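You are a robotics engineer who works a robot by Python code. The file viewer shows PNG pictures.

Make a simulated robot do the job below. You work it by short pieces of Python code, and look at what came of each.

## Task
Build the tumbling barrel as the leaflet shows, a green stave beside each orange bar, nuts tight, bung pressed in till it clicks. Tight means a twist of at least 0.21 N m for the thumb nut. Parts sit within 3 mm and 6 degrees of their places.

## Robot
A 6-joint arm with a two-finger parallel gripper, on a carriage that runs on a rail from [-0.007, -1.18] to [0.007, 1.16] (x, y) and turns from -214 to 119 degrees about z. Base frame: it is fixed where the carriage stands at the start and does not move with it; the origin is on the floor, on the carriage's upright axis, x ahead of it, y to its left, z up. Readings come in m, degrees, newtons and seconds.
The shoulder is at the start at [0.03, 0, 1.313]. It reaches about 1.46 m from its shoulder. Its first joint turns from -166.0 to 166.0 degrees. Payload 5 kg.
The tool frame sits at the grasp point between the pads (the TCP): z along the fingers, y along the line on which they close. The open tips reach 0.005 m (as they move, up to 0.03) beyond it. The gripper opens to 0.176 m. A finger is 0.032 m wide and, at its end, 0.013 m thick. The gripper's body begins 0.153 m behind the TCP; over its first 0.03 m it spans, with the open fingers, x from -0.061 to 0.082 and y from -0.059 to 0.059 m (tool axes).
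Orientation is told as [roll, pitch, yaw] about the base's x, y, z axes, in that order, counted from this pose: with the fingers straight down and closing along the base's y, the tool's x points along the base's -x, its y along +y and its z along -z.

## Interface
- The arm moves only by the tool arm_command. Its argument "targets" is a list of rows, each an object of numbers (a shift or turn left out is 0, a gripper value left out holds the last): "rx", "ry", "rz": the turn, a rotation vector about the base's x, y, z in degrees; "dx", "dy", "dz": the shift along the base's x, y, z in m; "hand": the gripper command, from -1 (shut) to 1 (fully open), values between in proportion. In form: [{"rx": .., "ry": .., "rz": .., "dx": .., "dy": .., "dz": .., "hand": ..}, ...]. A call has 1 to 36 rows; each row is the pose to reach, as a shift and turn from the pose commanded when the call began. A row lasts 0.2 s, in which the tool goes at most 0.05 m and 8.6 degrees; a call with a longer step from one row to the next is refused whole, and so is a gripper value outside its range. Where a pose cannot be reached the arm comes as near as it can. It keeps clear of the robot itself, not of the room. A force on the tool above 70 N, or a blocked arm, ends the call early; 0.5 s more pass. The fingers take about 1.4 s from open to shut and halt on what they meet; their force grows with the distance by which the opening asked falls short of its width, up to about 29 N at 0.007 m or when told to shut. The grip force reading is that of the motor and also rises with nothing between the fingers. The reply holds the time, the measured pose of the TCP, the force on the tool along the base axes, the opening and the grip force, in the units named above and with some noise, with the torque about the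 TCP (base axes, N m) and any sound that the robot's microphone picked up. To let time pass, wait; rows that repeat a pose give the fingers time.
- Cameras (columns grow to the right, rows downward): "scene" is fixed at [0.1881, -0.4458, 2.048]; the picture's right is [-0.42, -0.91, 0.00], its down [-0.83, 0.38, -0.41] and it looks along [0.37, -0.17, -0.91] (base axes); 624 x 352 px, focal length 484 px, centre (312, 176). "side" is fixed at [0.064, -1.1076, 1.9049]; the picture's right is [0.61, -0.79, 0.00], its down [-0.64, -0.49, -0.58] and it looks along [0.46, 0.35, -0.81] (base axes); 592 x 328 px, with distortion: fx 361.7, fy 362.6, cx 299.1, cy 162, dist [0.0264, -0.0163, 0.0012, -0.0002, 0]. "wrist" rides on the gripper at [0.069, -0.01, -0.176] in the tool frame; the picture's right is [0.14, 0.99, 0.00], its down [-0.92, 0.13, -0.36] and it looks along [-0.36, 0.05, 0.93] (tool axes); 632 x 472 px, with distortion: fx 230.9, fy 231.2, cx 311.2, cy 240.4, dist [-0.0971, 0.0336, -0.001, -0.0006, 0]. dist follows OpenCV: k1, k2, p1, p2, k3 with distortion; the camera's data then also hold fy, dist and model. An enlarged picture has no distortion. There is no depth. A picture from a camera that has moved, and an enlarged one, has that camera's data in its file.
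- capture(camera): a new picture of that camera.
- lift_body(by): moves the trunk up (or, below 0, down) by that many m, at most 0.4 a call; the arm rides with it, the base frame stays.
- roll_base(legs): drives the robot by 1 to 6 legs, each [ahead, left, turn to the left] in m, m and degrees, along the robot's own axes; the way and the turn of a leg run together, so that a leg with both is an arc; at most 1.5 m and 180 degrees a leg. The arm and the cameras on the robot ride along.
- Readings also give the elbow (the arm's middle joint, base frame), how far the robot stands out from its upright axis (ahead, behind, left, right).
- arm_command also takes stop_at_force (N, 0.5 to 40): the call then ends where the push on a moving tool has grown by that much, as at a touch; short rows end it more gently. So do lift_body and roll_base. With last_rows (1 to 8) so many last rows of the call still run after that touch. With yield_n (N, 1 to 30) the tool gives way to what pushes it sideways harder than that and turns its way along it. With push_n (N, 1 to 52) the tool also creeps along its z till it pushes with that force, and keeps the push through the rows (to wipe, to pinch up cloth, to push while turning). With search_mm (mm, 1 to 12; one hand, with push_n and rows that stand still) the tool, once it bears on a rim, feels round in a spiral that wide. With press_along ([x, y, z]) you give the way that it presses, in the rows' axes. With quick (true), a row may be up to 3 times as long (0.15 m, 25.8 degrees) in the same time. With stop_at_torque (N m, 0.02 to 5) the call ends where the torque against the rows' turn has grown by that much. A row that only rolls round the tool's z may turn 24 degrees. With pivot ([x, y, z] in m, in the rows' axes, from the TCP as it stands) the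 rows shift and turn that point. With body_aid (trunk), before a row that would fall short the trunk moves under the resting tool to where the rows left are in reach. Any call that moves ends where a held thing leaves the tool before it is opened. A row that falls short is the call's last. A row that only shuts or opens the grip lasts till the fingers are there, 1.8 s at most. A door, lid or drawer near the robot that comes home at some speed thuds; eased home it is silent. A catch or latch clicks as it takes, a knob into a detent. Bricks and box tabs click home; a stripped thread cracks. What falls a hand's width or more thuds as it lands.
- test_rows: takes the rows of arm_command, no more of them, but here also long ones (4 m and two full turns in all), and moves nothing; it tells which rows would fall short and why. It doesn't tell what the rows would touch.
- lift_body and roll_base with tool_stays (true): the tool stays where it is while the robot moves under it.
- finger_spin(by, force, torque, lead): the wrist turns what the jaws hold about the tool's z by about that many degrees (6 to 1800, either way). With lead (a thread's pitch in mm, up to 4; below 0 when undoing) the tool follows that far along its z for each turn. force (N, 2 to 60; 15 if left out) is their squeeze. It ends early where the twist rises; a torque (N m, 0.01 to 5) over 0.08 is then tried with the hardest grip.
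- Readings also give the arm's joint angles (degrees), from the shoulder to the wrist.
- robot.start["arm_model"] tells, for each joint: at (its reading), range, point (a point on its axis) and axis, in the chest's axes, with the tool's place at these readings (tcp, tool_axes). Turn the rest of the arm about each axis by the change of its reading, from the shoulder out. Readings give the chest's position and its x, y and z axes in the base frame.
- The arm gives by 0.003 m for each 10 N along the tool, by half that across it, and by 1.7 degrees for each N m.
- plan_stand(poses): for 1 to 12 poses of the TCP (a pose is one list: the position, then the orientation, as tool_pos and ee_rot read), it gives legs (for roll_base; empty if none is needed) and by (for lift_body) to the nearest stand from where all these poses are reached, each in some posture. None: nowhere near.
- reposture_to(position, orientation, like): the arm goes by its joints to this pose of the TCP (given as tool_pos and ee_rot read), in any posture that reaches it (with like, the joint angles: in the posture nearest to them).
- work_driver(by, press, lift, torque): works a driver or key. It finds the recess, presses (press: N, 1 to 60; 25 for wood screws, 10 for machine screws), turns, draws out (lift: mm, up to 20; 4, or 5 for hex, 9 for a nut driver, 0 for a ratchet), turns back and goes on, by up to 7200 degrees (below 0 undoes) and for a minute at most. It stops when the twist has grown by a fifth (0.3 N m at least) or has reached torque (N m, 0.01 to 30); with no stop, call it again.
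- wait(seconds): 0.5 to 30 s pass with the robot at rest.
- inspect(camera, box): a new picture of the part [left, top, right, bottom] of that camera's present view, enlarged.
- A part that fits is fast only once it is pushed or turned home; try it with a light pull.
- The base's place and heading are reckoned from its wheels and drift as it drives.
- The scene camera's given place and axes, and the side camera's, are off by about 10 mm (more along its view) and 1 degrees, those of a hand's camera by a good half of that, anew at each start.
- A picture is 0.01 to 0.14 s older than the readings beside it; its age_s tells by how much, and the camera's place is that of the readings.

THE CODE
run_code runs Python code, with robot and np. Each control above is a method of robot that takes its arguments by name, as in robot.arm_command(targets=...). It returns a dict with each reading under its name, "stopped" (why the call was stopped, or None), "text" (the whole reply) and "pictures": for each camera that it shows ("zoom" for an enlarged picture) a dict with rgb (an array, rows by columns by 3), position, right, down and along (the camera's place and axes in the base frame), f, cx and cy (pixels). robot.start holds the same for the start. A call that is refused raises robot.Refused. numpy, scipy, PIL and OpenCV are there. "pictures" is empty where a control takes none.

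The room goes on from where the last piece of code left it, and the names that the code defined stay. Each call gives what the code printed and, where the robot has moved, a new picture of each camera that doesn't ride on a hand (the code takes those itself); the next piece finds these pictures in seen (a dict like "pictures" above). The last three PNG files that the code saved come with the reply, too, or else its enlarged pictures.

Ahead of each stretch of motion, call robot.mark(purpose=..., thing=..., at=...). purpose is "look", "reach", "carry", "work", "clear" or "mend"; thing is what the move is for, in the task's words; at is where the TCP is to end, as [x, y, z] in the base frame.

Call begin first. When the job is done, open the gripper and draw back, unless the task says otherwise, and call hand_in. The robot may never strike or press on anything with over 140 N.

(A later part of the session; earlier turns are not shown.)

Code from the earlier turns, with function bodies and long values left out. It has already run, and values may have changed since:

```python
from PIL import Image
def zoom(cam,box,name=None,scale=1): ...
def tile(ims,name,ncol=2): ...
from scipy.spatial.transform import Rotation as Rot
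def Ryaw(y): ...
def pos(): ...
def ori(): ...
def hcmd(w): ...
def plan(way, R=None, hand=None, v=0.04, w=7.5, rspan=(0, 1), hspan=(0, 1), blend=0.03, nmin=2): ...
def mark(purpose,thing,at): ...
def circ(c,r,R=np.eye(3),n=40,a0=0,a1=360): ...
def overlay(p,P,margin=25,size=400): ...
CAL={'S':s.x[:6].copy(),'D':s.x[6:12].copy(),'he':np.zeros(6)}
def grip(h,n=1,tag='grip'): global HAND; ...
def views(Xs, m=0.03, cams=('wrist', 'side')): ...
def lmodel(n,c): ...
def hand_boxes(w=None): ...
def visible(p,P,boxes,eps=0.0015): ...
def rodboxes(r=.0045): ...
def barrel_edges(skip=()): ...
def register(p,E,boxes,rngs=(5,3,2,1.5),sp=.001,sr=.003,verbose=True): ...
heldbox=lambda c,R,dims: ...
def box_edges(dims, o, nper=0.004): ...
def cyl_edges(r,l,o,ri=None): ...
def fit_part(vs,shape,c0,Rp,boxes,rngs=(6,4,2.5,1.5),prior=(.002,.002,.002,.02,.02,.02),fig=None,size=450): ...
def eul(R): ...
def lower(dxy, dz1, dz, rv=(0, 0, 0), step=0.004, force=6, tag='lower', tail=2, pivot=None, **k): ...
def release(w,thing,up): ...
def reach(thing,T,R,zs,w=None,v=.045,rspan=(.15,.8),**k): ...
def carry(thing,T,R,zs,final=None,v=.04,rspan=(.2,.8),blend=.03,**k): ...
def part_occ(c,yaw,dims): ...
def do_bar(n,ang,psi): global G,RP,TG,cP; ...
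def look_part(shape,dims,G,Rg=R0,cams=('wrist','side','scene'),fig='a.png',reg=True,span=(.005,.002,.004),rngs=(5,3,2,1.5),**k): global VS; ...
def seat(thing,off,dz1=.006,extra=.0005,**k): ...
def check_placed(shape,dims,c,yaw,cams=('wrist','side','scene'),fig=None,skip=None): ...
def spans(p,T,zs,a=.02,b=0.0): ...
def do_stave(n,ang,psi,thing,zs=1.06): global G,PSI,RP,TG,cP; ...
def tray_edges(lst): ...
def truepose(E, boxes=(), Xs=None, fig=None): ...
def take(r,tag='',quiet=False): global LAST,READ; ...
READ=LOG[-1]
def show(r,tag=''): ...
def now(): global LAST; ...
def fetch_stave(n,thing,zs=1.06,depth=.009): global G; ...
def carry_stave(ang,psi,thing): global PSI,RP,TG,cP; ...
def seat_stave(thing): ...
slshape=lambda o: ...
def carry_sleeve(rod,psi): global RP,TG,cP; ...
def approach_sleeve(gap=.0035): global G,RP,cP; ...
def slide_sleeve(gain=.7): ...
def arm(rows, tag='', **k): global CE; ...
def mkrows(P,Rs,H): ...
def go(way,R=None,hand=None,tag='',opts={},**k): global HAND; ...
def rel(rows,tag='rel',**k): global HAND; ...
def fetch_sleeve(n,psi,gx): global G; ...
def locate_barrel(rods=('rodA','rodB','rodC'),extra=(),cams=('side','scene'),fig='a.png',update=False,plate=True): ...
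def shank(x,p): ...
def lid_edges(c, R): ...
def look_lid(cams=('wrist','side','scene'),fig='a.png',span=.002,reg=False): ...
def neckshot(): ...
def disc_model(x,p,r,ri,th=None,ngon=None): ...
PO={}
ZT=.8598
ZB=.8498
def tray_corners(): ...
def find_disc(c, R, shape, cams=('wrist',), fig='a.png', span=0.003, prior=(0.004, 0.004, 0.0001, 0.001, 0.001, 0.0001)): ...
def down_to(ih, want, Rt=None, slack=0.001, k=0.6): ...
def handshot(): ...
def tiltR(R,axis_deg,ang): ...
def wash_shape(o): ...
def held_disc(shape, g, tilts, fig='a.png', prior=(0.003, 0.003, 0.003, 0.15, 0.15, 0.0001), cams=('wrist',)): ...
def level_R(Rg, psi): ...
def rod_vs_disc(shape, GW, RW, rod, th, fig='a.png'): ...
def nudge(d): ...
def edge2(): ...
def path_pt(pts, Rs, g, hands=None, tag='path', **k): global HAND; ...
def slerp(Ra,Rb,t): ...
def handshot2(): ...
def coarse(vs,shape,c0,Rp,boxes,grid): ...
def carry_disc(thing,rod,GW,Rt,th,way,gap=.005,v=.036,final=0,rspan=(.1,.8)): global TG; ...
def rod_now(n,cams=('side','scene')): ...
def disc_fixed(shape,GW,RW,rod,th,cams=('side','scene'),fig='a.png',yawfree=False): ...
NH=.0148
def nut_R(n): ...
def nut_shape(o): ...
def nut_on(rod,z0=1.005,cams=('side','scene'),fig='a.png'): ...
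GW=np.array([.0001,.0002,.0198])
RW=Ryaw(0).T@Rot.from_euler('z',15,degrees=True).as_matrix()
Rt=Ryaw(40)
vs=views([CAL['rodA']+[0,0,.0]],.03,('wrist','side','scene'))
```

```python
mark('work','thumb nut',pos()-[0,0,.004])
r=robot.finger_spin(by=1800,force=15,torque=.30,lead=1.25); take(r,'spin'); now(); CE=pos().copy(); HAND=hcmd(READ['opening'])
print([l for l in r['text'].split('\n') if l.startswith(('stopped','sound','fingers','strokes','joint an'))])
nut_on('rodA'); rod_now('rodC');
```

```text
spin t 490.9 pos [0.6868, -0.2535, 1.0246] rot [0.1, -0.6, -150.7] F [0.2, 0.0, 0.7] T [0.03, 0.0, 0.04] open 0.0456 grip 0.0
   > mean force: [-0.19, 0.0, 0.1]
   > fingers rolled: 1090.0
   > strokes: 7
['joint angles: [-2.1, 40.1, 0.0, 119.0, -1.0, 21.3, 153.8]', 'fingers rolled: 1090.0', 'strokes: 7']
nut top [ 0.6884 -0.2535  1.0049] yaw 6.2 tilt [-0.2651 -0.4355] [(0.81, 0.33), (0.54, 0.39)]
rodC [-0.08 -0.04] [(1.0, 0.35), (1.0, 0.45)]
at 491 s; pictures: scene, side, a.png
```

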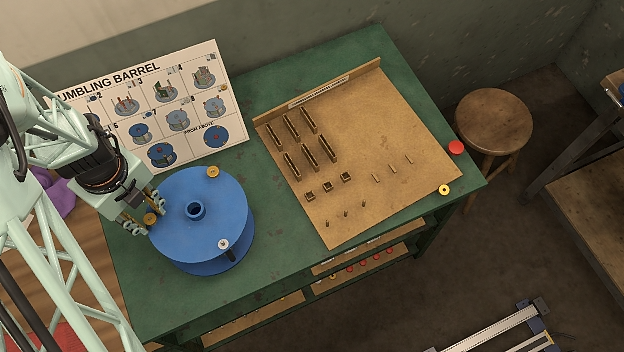

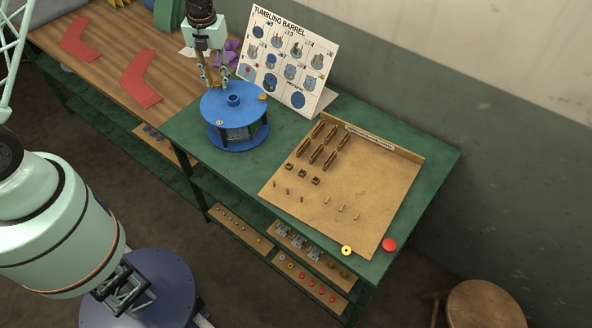

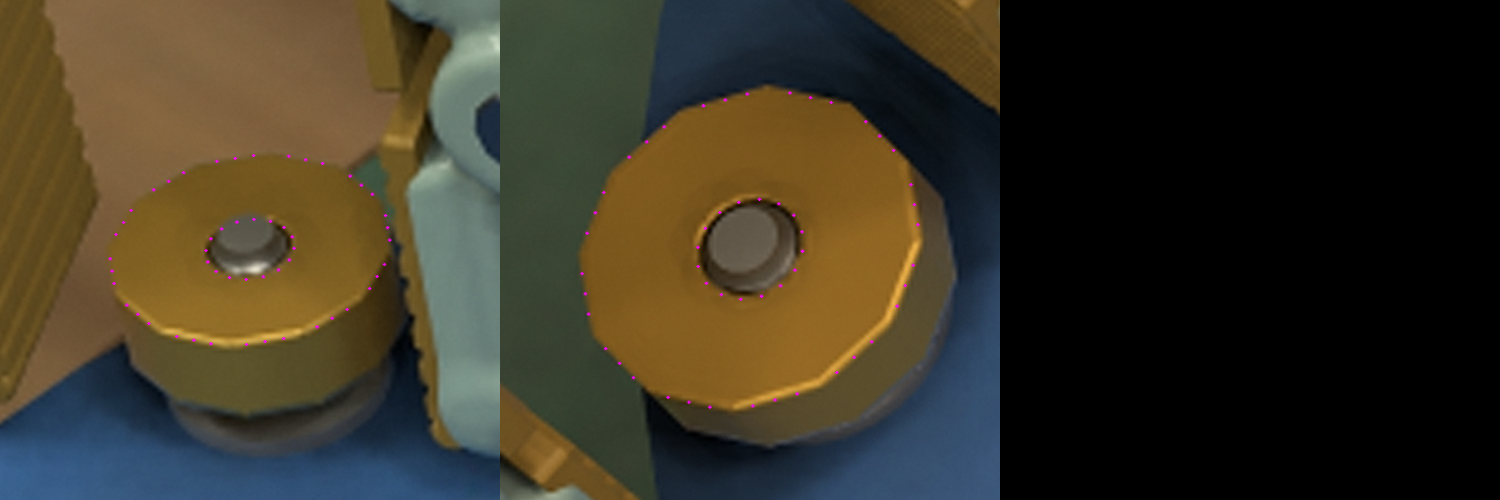

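```python
mark('work','thumb nut',pos()-[0,0,.001])
r=robot.finger_spin(by=720,force=15,torque=.30,lead=1.25); take(r,'spin'); now(); CE=pos().copy(); HAND=hcmd(READ['opening'])
print([l for l in r['text'].split('\n') if l.startswith(('stopped','sound','fingers','strokes','joint an'))])
nut_on('rodA'); rod_now('rodC');
```

```text
spin t 531.2 pos [0.6889, -0.2519, 1.0233] rot [-0.9, -0.4, 37.9] F [0.1, -0.1, -0.2] T [-0.03, -0.03, 0.0] open 0.0423 grip 0.1
   > mean force: [0.18, 0.27, -0.12]
   > fingers rolled: 403.0
   > strokes: 5
   > stopped: the twist at the wrist rose to the torque asked for
['joint angles: [-2.2, 39.9, 0.0, 120.0, -1.1, 19.2, -34.8]', 'fingers rolled: 403.0', 'strokes: 5', 'stopped: the twist at the wrist rose to the torque asked for']
nut top [ 0.6885 -0.2535  1.0035] yaw 0.9 tilt [-0.5565 -0.234 ] [(0.71, 0.32), (0.63, 0.38)]
rodC [-0.08 -0.04] [(1.0, 0.39), (1.0, 0.47)]
at 531 s; pictures: scene, side, a.png
```

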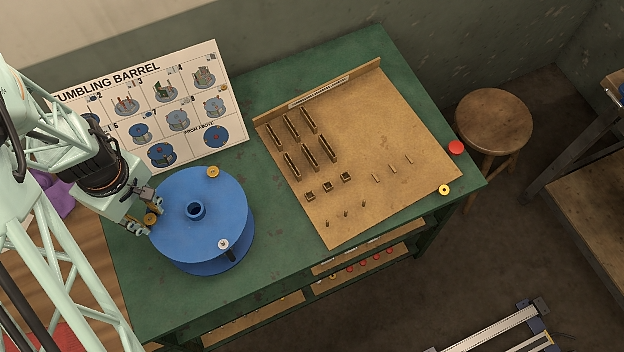

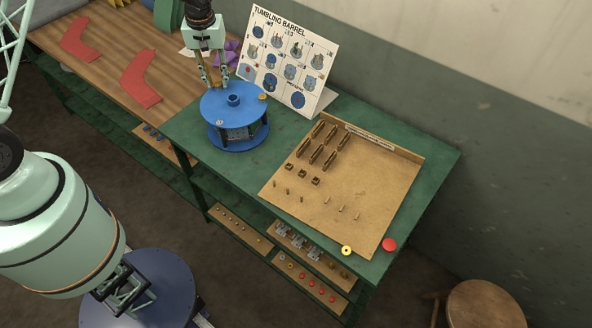

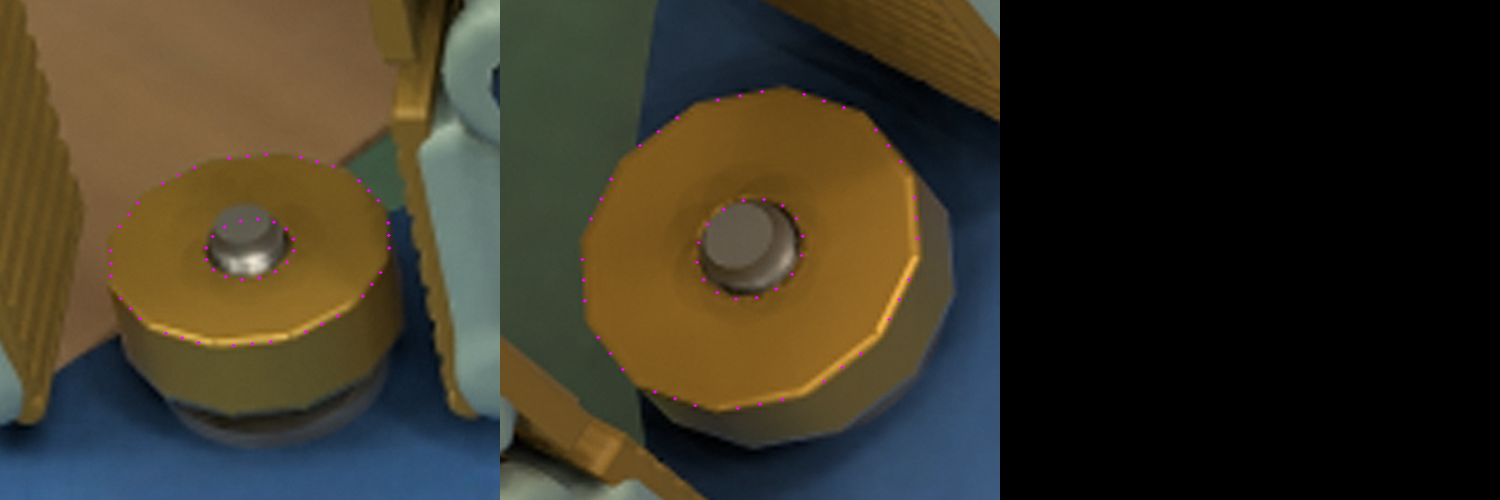

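```python
n='nut3'; Rn=nut_R(n); c=np.array(PO[n][:3]); Rtl=Rot.from_rotvec([PO[n][3],PO[n][4],0]).as_matrix(); nz=Rtl[:,2]
e0=np.array([.480,-.613]); e1=np.array([.5135,-1.029]); ed=(e1-e0)/np.linalg.norm(e1-e0); en=np.array([-ed[1],ed[0]])
def clear_tips(Rt,T):
    g=np.array([[x,s*y,.0298] for x in np.linspace(-.016,.016,33) for y in np.linspace(.015,.034,8) for s in(1,-1)])@Rt.T+T
    h=np.where((g[:,:2]-e0)@en>0,ZT,ZB); return (g[:,2]-h).min()
for psi in(-8,7,22):
    Rt=Rtl@Ryaw(psi); print(psi,[round(clear_tips(Rt,c-Rt@np.array([0,0,z]))*1e3,1) for z in(.020,.0207,.0215)])
Rt=Rtl@Ryaw(-8); WANT=np.array([0,0,.021]); T=c-Rt@WANT; p=pos()
way=[p+[0,0,.055],np.r_[T[:2]+[.05,.25],1.07],T+nz*.09,T+nz*.026]
rows=plan(way,Rt,hcmd(.042),v=.045,rspan=(.12,.8),blend=.04); t=robot.test_rows(targets=rows)['text']; print(len(rows),t)
```

```text
-8 [np.float64(-0.6), np.float64(0.1), np.float64(0.9)]
7 [np.float64(-0.7), np.float64(0.1), np.float64(0.9)]
22 [np.float64(-1.1), np.float64(-0.5), np.float64(0.3)]
22 every row is in reach
at 531 s; pictures: scene, side
```

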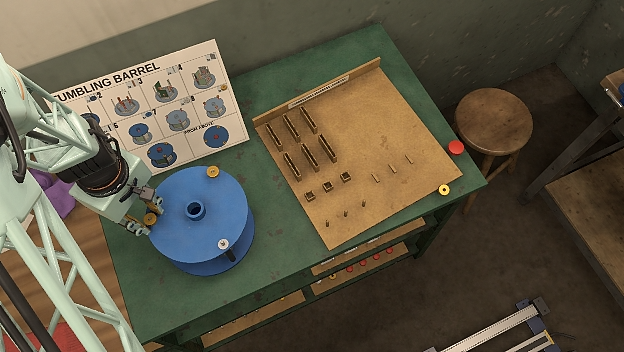

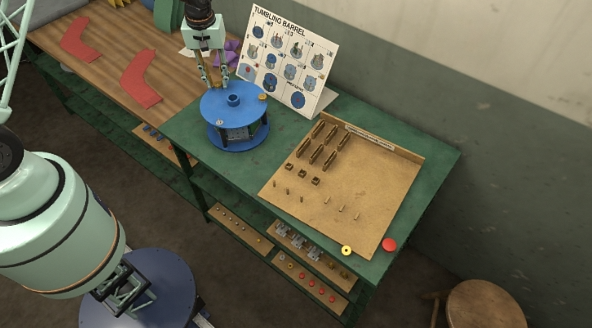

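```python
Rt=Rtl@Ryaw(22); WANT=np.array([0,0,.0214]); T=c-Rt@WANT; p=pos()
way=[p+[0,0,.055],np.r_[T[:2]+[.05,.25],1.07],T+nz*.09,T+nz*.026]
rows=plan(way,Rt,hcmd(.042),v=.045,rspan=(.12,.8),blend=.04); t=robot.test_rows(targets=rows)['text']; print(len(rows),t)
if 'every row' in t:
    mark('reach','thumb nut',T)
    go(way,Rt,hcmd(.042),v=.045,rspan=(.12,.8),blend=.04)
    ih,RR=find_disc(c,Rn,nut_shape,prior=(.004,.004,.0001,.02,.02,.05))
    print(np.degrees(Rot.from_matrix(ori().T@RR).as_euler('xyz')))
    vs=views([c],.03,('wrist','side')); tile([p['rgb'] for p in vs],'b.png',2)
```

```text
22 every row is in reach
go(22) t 536.1 pos [0.4794, -0.957, 0.9134] rot [-7.6, -15.7, 23.1] F [-1.1, -0.2, -0.7] T [-0.01, 0.0, -0.01] open 0.0423 grip 0.1
   err [-1.5 -0.3  0.3]
seen at [ 0.4937 -0.9586  0.8664] map [ 0.4945 -0.9575  0.8666] in tool [-0.0011 -0.0013  0.047 ] [(0.73, 0.2)]
[-177.6923    0.6959 -165.3226]
at 536 s; pictures: scene, side, a.png, b.png
```

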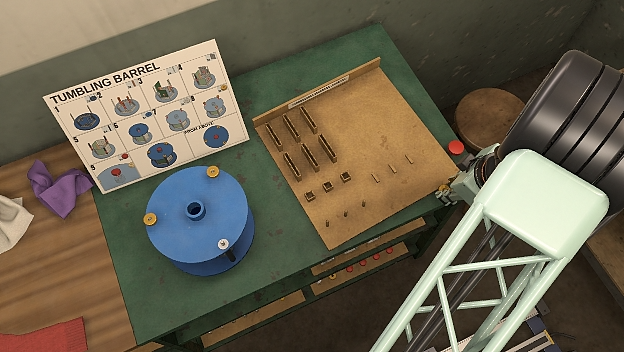

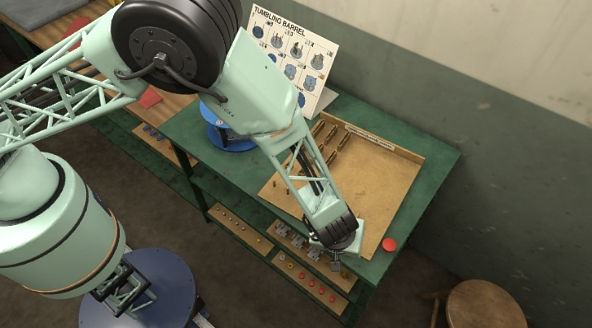

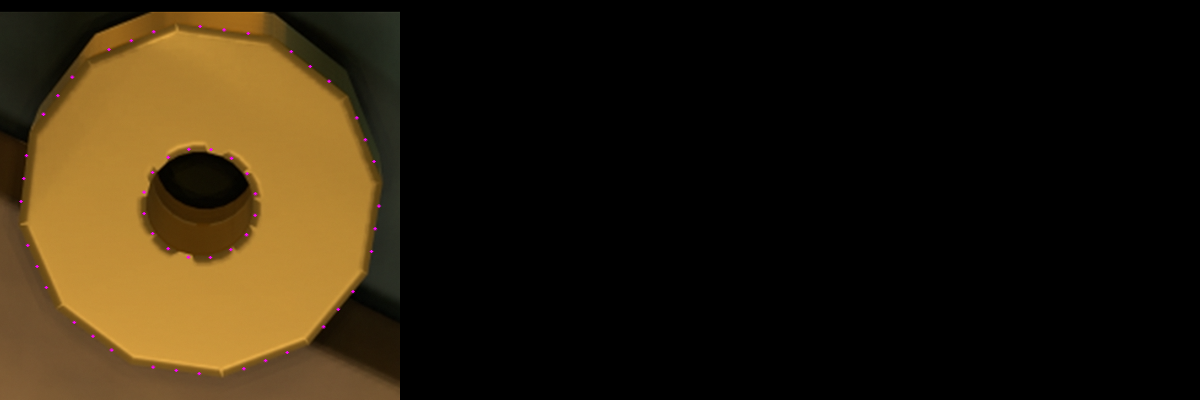

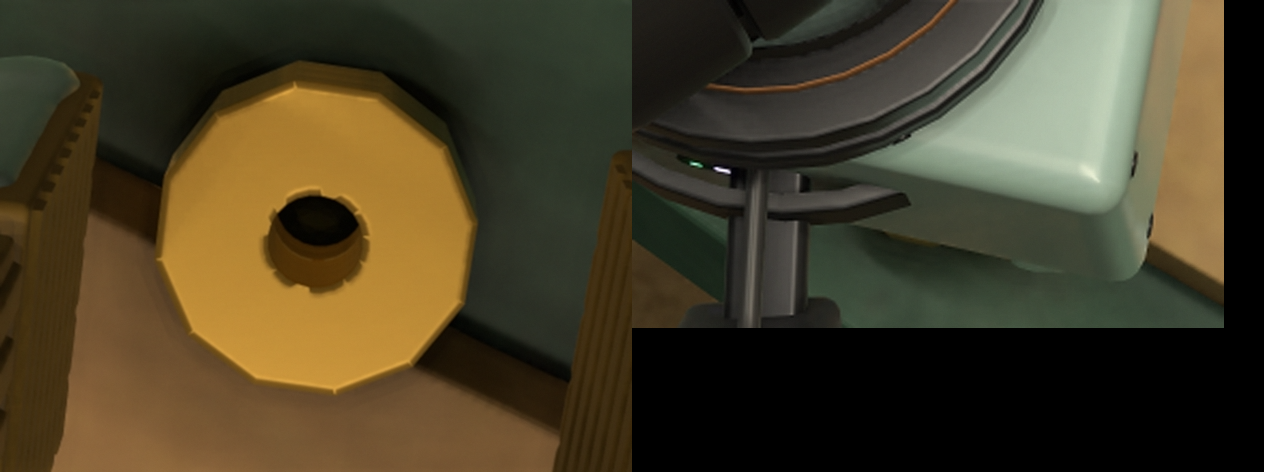

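```python
down_to(ih*[.9,.8,1],WANT,None,slack=0,k=.6)
ih,RR=find_disc(c,Rn,nut_shape,prior=(.004,.004,.0001,.02,.02,.05))
vs=views([c],.03,('wrist','scene')); tile([p['rgb'] for p in vs],'b.png',2)
```

```text
down t 537.3 pos [0.4895, -0.9585, 0.8882] rot [-7.6, -15.7, 23.1] F [1.7, -0.9, -0.2] T [-0.03, -0.02, -0.04] open 0.0423 grip 0.1
   err [ 1.4 -1.1  0.4]
seen at [ 0.4961 -0.9592  0.8672] map [ 0.4945 -0.9575  0.8666] in tool [-0.0004  0.0008  0.0224] [(0.5, 0.5)]
at 537 s; pictures: scene, side, a.png, b.png
```

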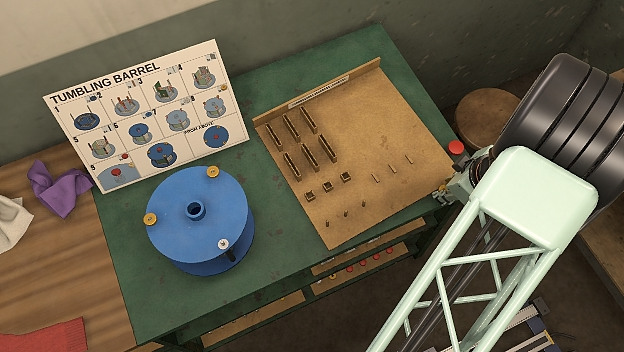

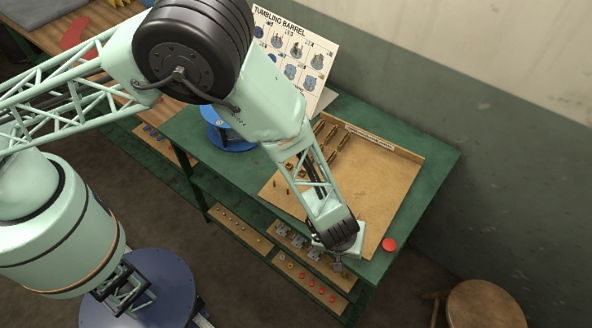

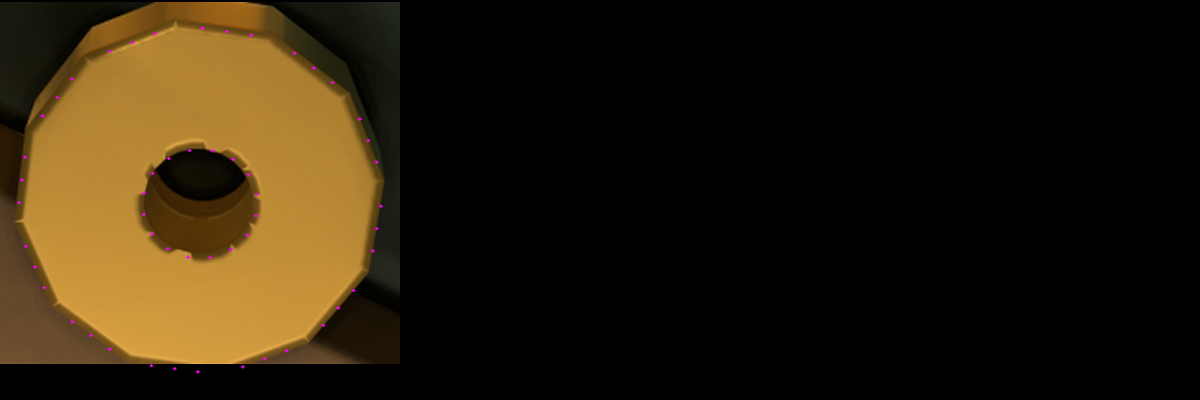

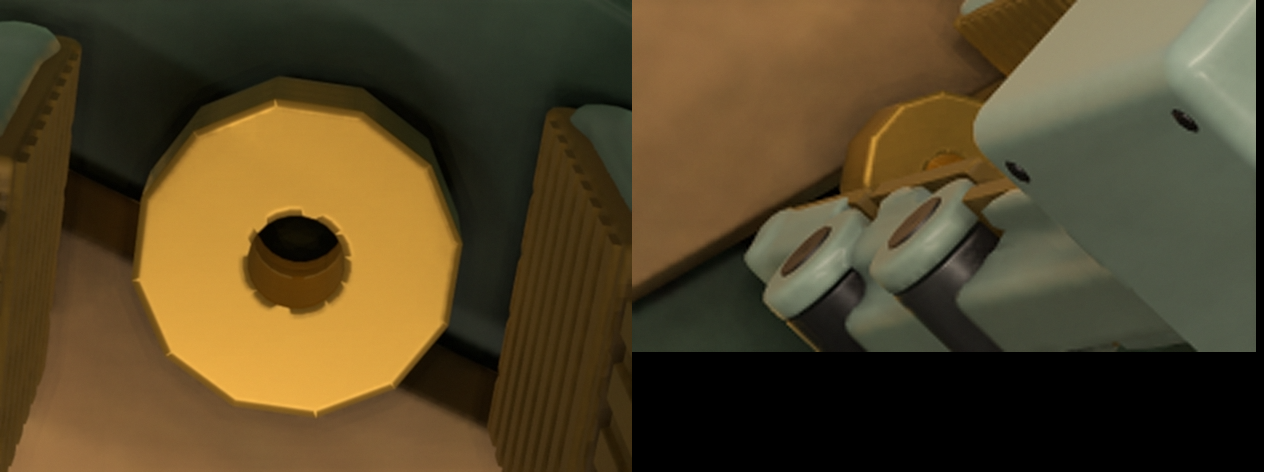

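```python
mark('reach','thumb nut',pos()); grip(hcmd(.021))
if READ['opening']>.025:
    mark('carry','thumb nut',pos()+nz*.025)
    rel([nz*s for s in(.002,.006,.011,.017,.025)],tag='lift')
    GW,RW=held_disc(nut_shape,ih*[1,0,1],[ori().T@RR],cams=('wrist',),prior=(.003,.003,.0005,.02,.02,.05))
```

```text
grip t 538.1 pos [0.4893, -0.9585, 0.8883] rot [-7.8, -15.7, 23.1] F [-0.9, 0.0, 0.5] T [0.0, 0.02, 0.0] open 0.03 grip 22.8
   > mean force: [0.33, 0.01, 0.17]
lift t 539.6 pos [0.4815, -0.9574, 0.9121] rot [-7.8, -15.7, 23.1] F [0.3, 0.6, -0.1] T [-0.02, -0.05, -0.02] open 0.03 grip 22.6
   err [ 0.4 -0.   0.2]
held at [-0.0006  0.0002  0.0227] normal in tool [-0.0096 -0.0017 -1.    ] world [ 0.4888 -0.9585  0.8906] tilt [-16.188    1.2694] [(0.54, 0.41)]
at 540 s; pictures: scene, side, a.png
```

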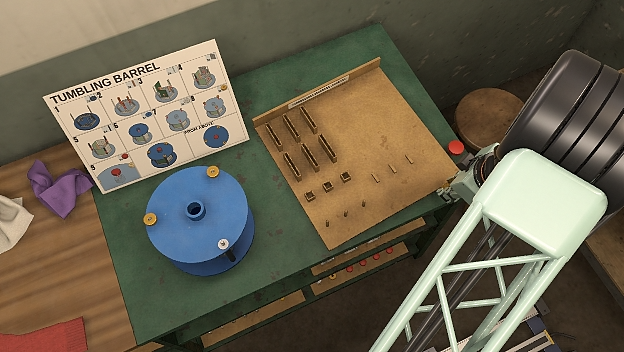

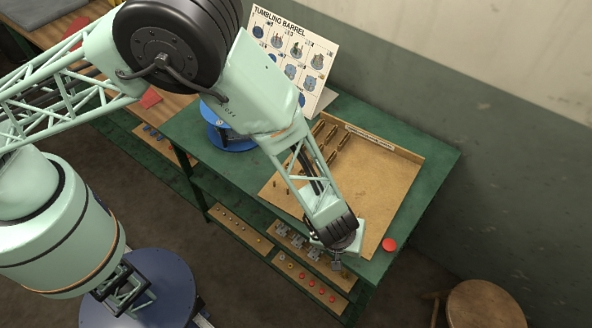

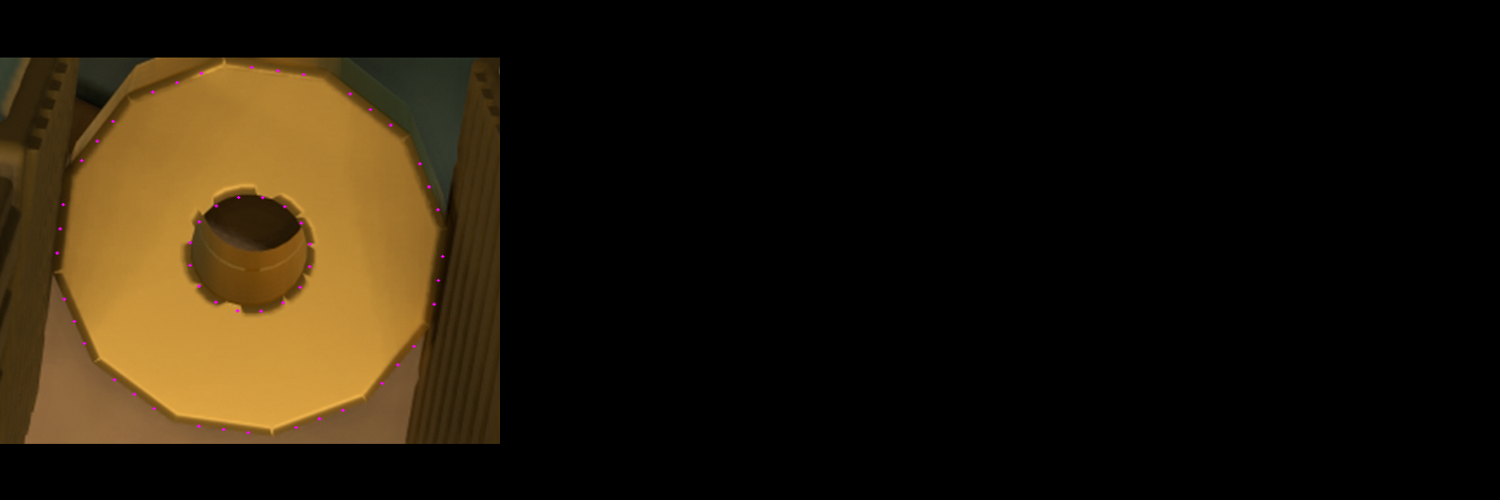

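```python
GW=np.array([-.0004,.0002,.0223]); RW=Ryaw(0).T@Rot.from_euler('z',15,degrees=True).as_matrix()
Rt=Ryaw(42)
carry_disc('thumb nut','rodC',GW,Rt,NH,[(.51,-.75)],gap=.005,final=.013,v=.036)
foot,Rf=disc_fixed(nut_shape,GW,RW,'rodC',NH,yawfree=True)
vs=views([CAL['rodC']+[0,0,.005]],.03,('wrist','side','scene')); tile([p['rgb'] for p in vs],'b.png',3)
```

```text
go(22) t 544.4 pos [0.5639, -0.3855, 1.0505] rot [0.1, -0.5, 42.2] F [0.5, -0.1, -0.8] T [0.03, 0.02, 0.04] open 0.03 grip 22.8
   err [ 0.  -1.2  0.3]
at [ 0.564  -0.3853  1.0498] want [ 0.564  -0.3841  1.0494]
disc top [ 0.5652 -0.3843  1.0265] pred [ 0.5642 -0.3848  1.0275] tilt [ 0.3738 -1.291 ] [(0.68, 0.26), (0.68, 0.57)] foot off [ 0.0009 -0.0003  0.0044]
at 544 s; pictures: scene, side, a.png, b.png
```

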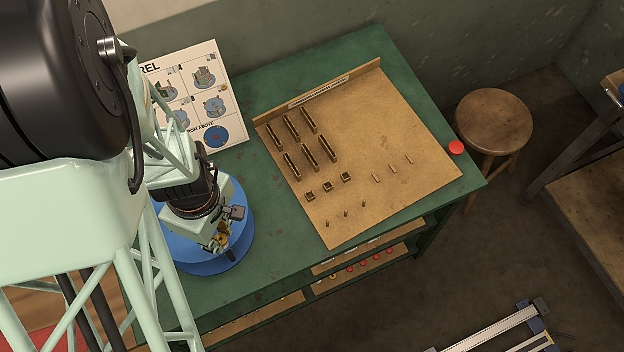

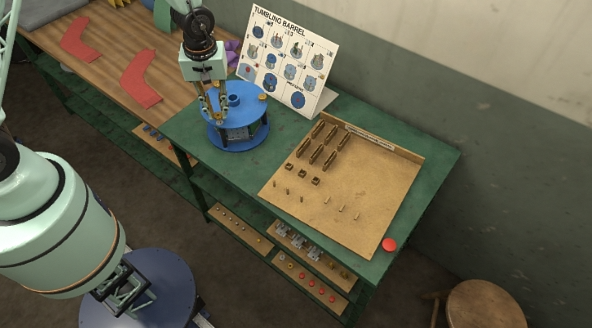

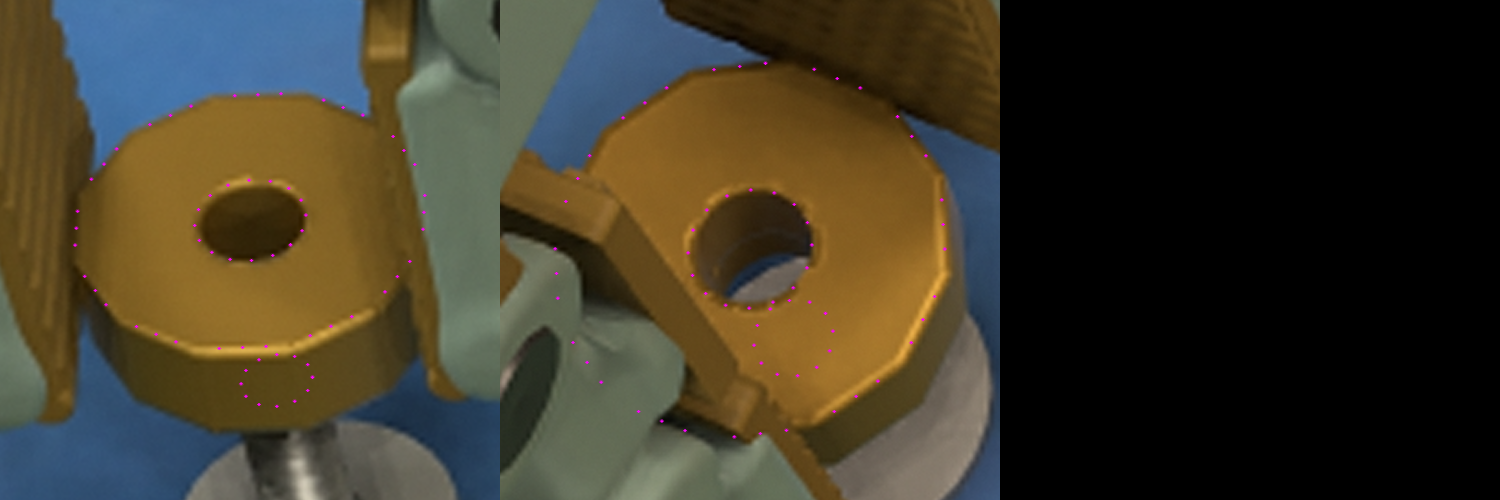

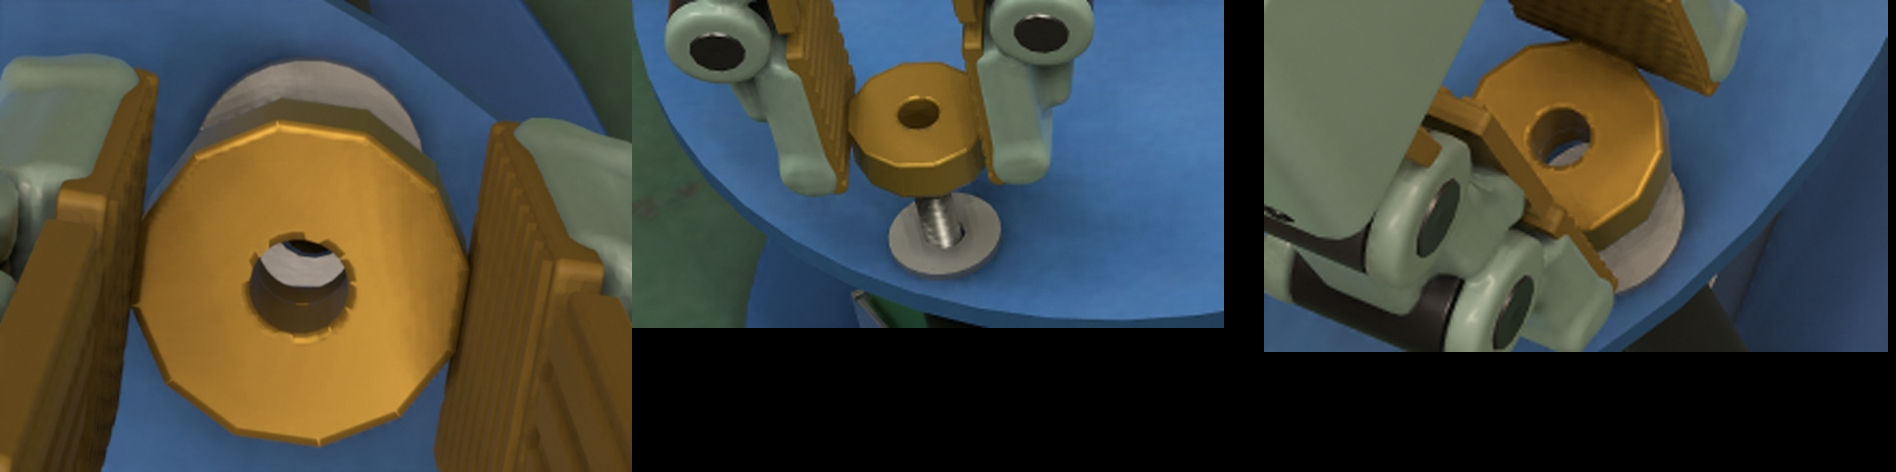

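```python
r=rel([[-.0006,.0001,-z] for z in(.0012,.003,.005,.008,.011,.014,.017,.019,.021)],tag='on rod',stop_at_force=4)
foot,Rf=disc_fixed(nut_shape,GW,RW,'rodC',NH,yawfree=True)
vs=views([CAL['rodC']+[0,0,.0]],.03,('wrist','side','scene')); tile([p['rgb'] for p in vs],'b.png',3)
```

```text
on rod t 546.7 pos [0.5626, -0.384, 1.0317] rot [0.0, -0.4, 42.2] F [0.4, 0.9, 0.0] T [0.01, -0.04, -0.03] open 0.03 grip 23.5
   > stopped in row 9: the force on the tool changed by as much as was asked; the commanded pose now lies on the row's line, as far along as the tool got
disc top [ 0.5643 -0.3833  1.0084] pred [ 0.5626 -0.384   1.0098] tilt [-0.1349 -0.7919] [(0.67, 0.3), (0.75, 0.5)] foot off [ 0.0002  0.0005 -0.0138]
at 547 s; pictures: scene, side, a.png, b.png
```

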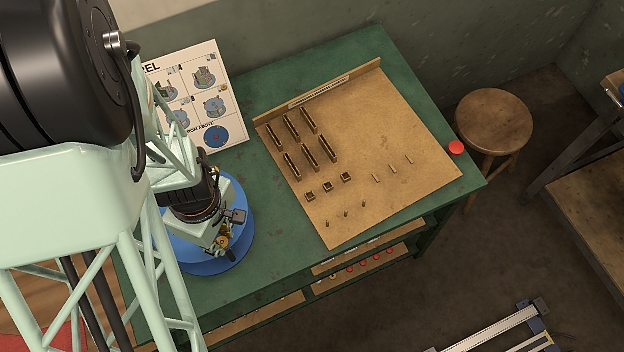

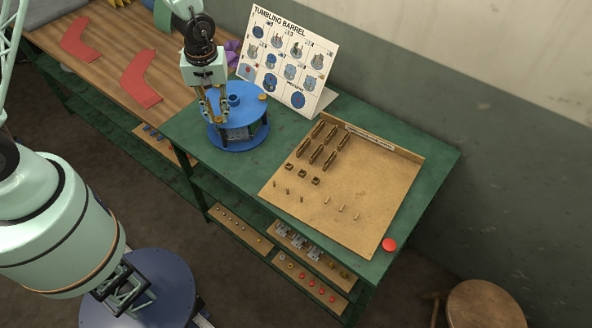

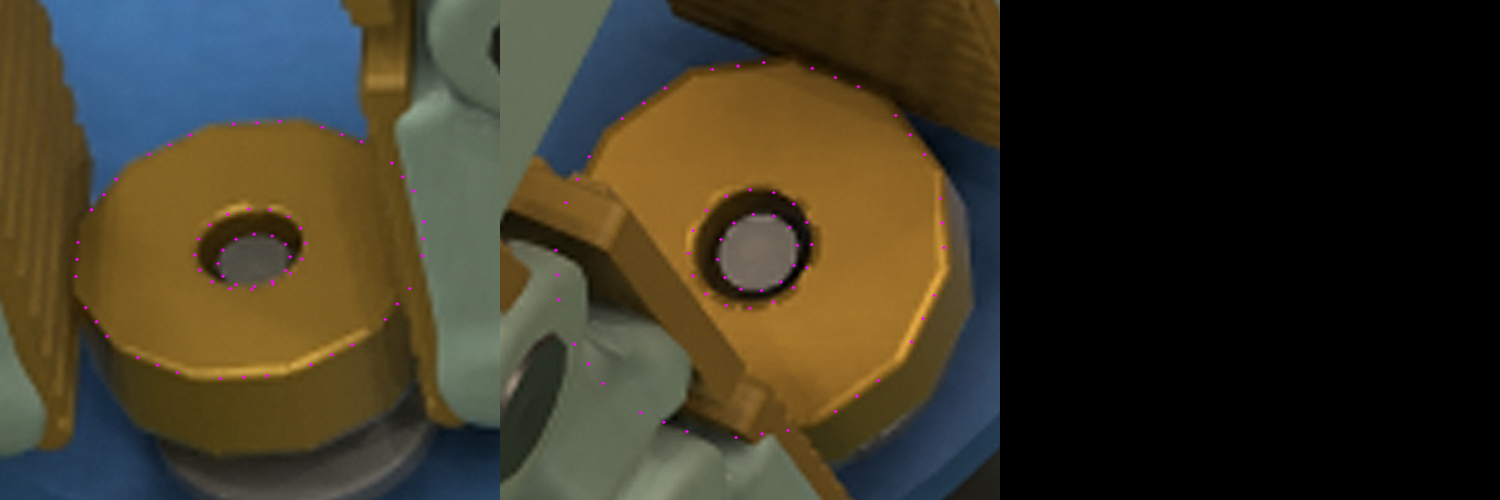

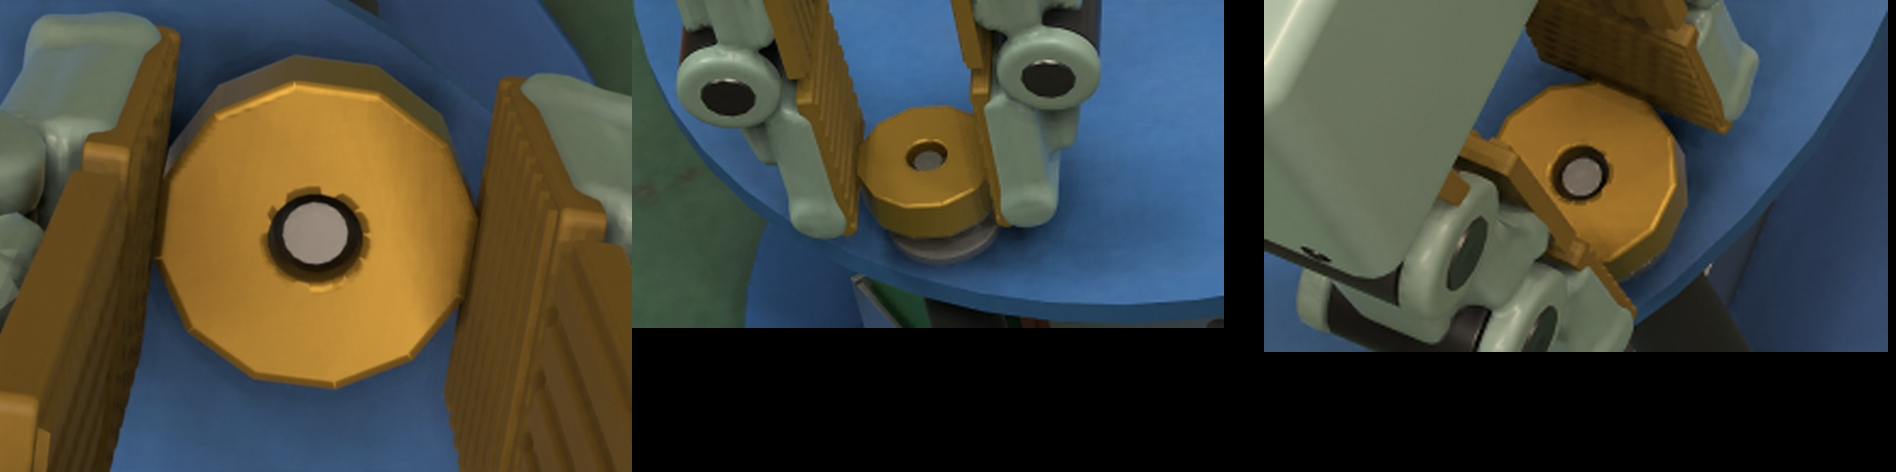

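```python
mark('work','thumb nut',pos()-[0,0,.005])
r=robot.finger_spin(by=1800,force=15,torque=.30,lead=1.25); take(r,'spin'); now(); CE=pos().copy(); HAND=hcmd(READ['opening'])
print([l for l in r['text'].split('\n') if l.startswith(('stopped','sound','fingers','strokes','joint an'))])
nut_on('rodC');
```

```text
spin t 605.8 pos [0.5641, -0.3826, 1.0293] rot [-0.2, 1.3, -168.5] F [-0.6, -0.4, -0.9] T [-0.02, -0.02, -0.02] open 0.0453 grip 0.1
   > mean force: [-0.15, -0.94, -0.37]
   > fingers rolled: 1110.0
   > strokes: 7
['joint angles: [11.7, 35.3, 0.0, 134.4, 4.7, 9.2, 152.0]', 'fingers rolled: 1110.0', 'strokes: 7']
nut top [ 0.5641 -0.3836  1.0053] yaw 17.8 tilt [-0.0779 -0.1366] [(0.61, 0.51), (0.92, 0.36)]
at 606 s; pictures: scene, side, a.png
```

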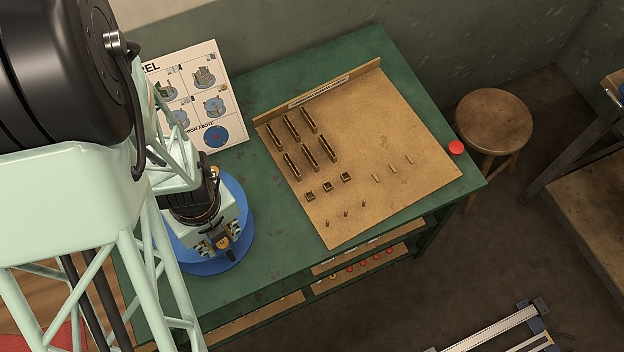

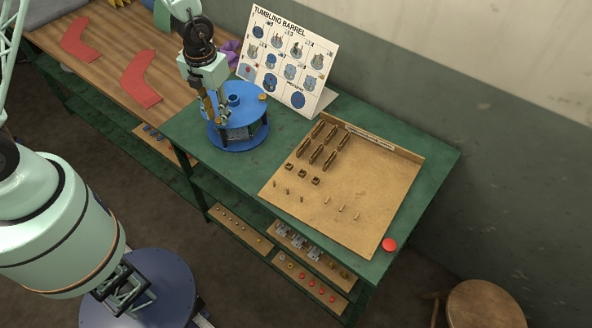

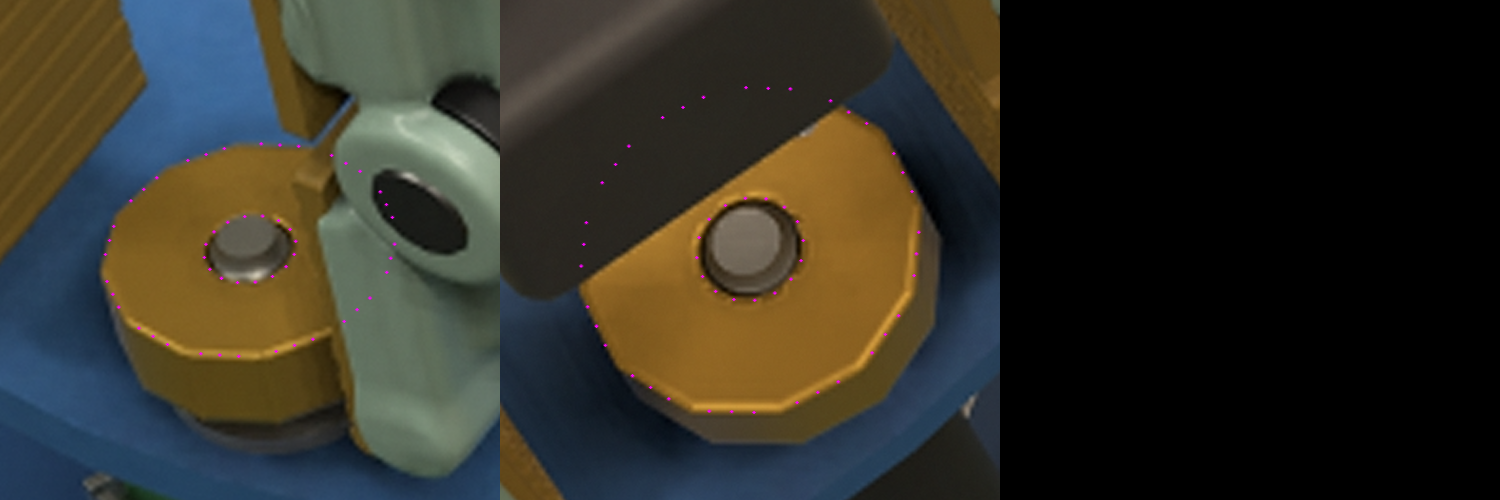

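```python
mark('work','thumb nut',[.5642,-.3835,1.0235])
d=np.array([.5641,-.3833,1.0250])-pos(); rv=np.degrees(Rot.from_matrix(Ryaw(-168.5)@ori().T).as_rotvec())*.7
rel([np.r_[d*.6,rv*.6],np.r_[d,rv]],tag='sink')
r=robot.finger_spin(by=720,force=15,torque=.30,lead=1.25); take(r,'spin'); now(); CE=pos().copy(); HAND=hcmd(READ['opening'])
print([l for l in r['text'].split('\n') if l.startswith(('stopped','sound','fingers','strokes','joint an'))])
nut_on('rodC');
```

```text
sink t 606.5 pos [0.565, -0.382, 1.0253] rot [-0.2, 0.3, -168.6] F [0.2, 0.3, -0.4] T [0.02, 0.0, 0.05] open 0.0453 grip 0.1
   err [ 0.8  1.2 -0.3]
spin t 638.1 pos [0.5638, -0.385, 1.0231] rot [0.0, 0.3, -92.7] F [-0.9, 0.5, -0.6] T [0.01, -0.02, 0.05] open 0.042 grip 0.1
   > mean force: [0.12, -0.09, -0.12]
   > fingers rolled: 317.0
   > strokes: 4
   > stopped: the twist at the wrist rose to the torque asked for
['joint angles: [11.6, 36.1, 0.0, 133.6, 1.4, 10.4, 79.7]', 'fingers rolled: 317.0', 'strokes: 4', 'stopped: the twist at the wrist rose to the torque asked for']
nut top [ 0.5642 -0.3837  1.004 ] yaw 17.1 tilt [-0.3476 -0.6234] [(0.76, 0.27)]
at 638 s; pictures: scene, side, a.png
```

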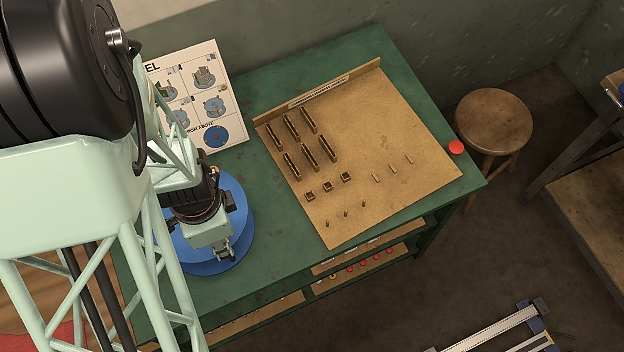

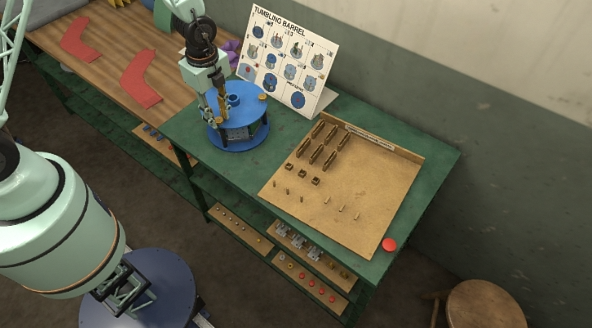

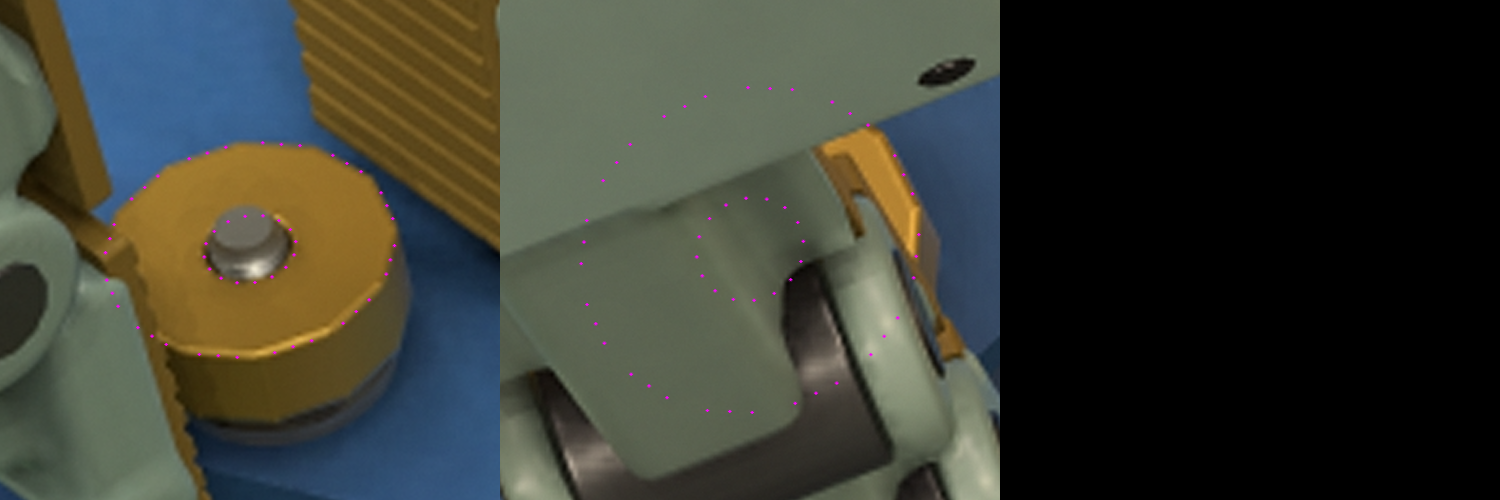

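```python
print(PO.get('bung'), CAL['neck'])
cb=np.array(PO['bung'][:3]); vs=views([cb-[0,0,.01]],.028,('scene','side'))
ims=[]
for p in vs:
    P=np.vstack([circ(cb-[0,0,dz],.021,n=24)[0] for dz in(0,.010)]+[circ(np.r_[cb[:2],ZB],.0158,n=24)[0]])
    ims.append(overlay(p,P,margin=30,size=600))
tile(ims,'a.png',2); tile([p['rgb'] for p in vs],'b.png',2)
z=zoom('side',[235,55,270,90]); Image.fromarray(z['rgb']).save('c.png')
```

```text
[ 0.587  -1.0515  0.8724 -0.0019 -0.0004  0.021 ] [ 0.7819 -0.9142  0.8988]
at 638 s; pictures: a.png, b.png, c.png
```

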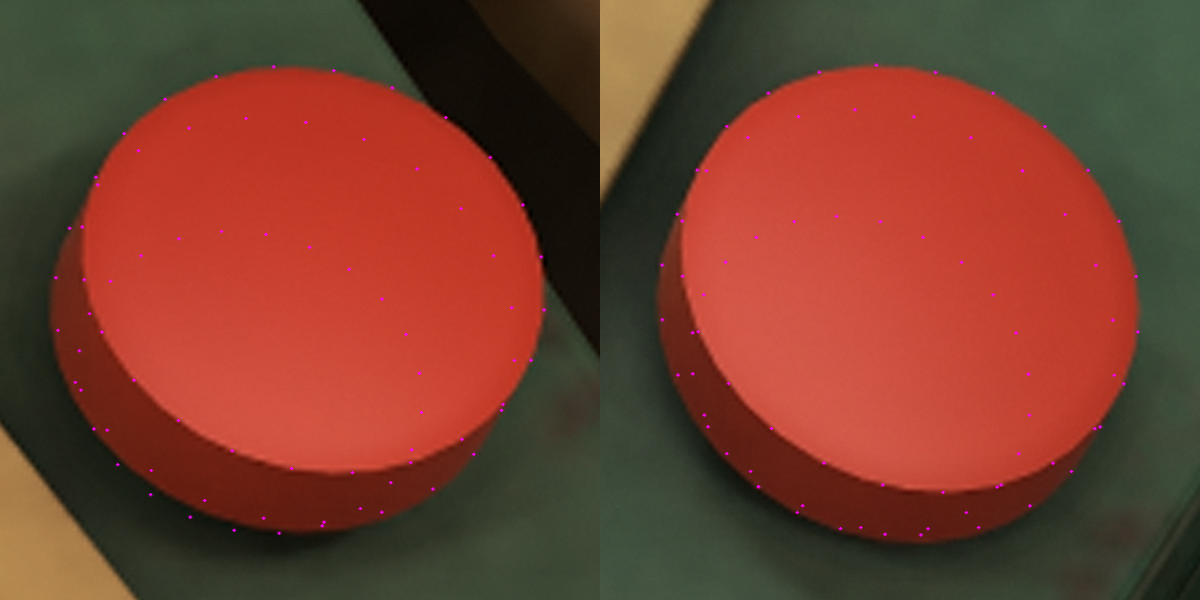

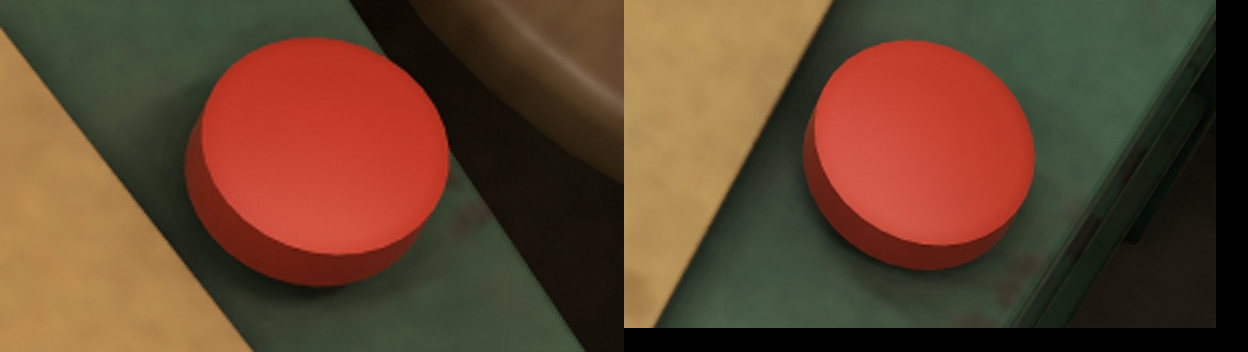

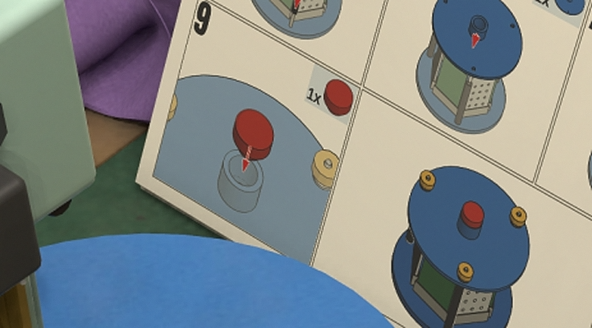

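```python
def bung_shape(o): return circ([0,0,0],.021,n=48)
cb=np.array(PO['bung'][:3]); Rt=Ryaw(-90); WANT=np.array([0,0,.0198]); T=cb-Rt@WANT; p=pos()
way=[p+[0,0,.05],np.r_[T[:2]+[-.005,.25],1.06],T+[0,0,.09],T+[0,0,.028]]
rows=plan(way,Rt,hcmd(.056),v=.045,rspan=(.12,.8),hspan=(.2,.8),blend=.04); t=robot.test_rows(targets=rows)['text']; print(len(rows),t)
if 'every row' in t:
    mark('reach','bung',T)
    go(way,Rt,hcmd(.056),v=.045,rspan=(.12,.8),hspan=(.2,.8),blend=.04)
    vs=views([cb],.035,('wrist','side')); tile([p['rgb'] for p in vs],'b.png',2)
    ih,RR=find_disc(cb,np.eye(3),bung_shape,prior=(.004,.004,.0001,.001,.001,.0001))
```

```text
20 every row is in reach
go(20) t 642.6 pos [0.586, -1.0511, 0.9205] rot [0.0, -0.4, -90.0] F [-0.2, 0.1, 0.7] T [-0.02, -0.01, -0.02] open 0.0551 grip 0.0
   err [-1.2  0.8  0.3]
seen at [ 0.5879 -1.0514  0.8724] map [ 0.587  -1.0515  0.8724] in tool [-0.0012  0.0023  0.048 ] [(0.25, 0.58)]
at 643 s; pictures: scene, side, b.png, a.png
```

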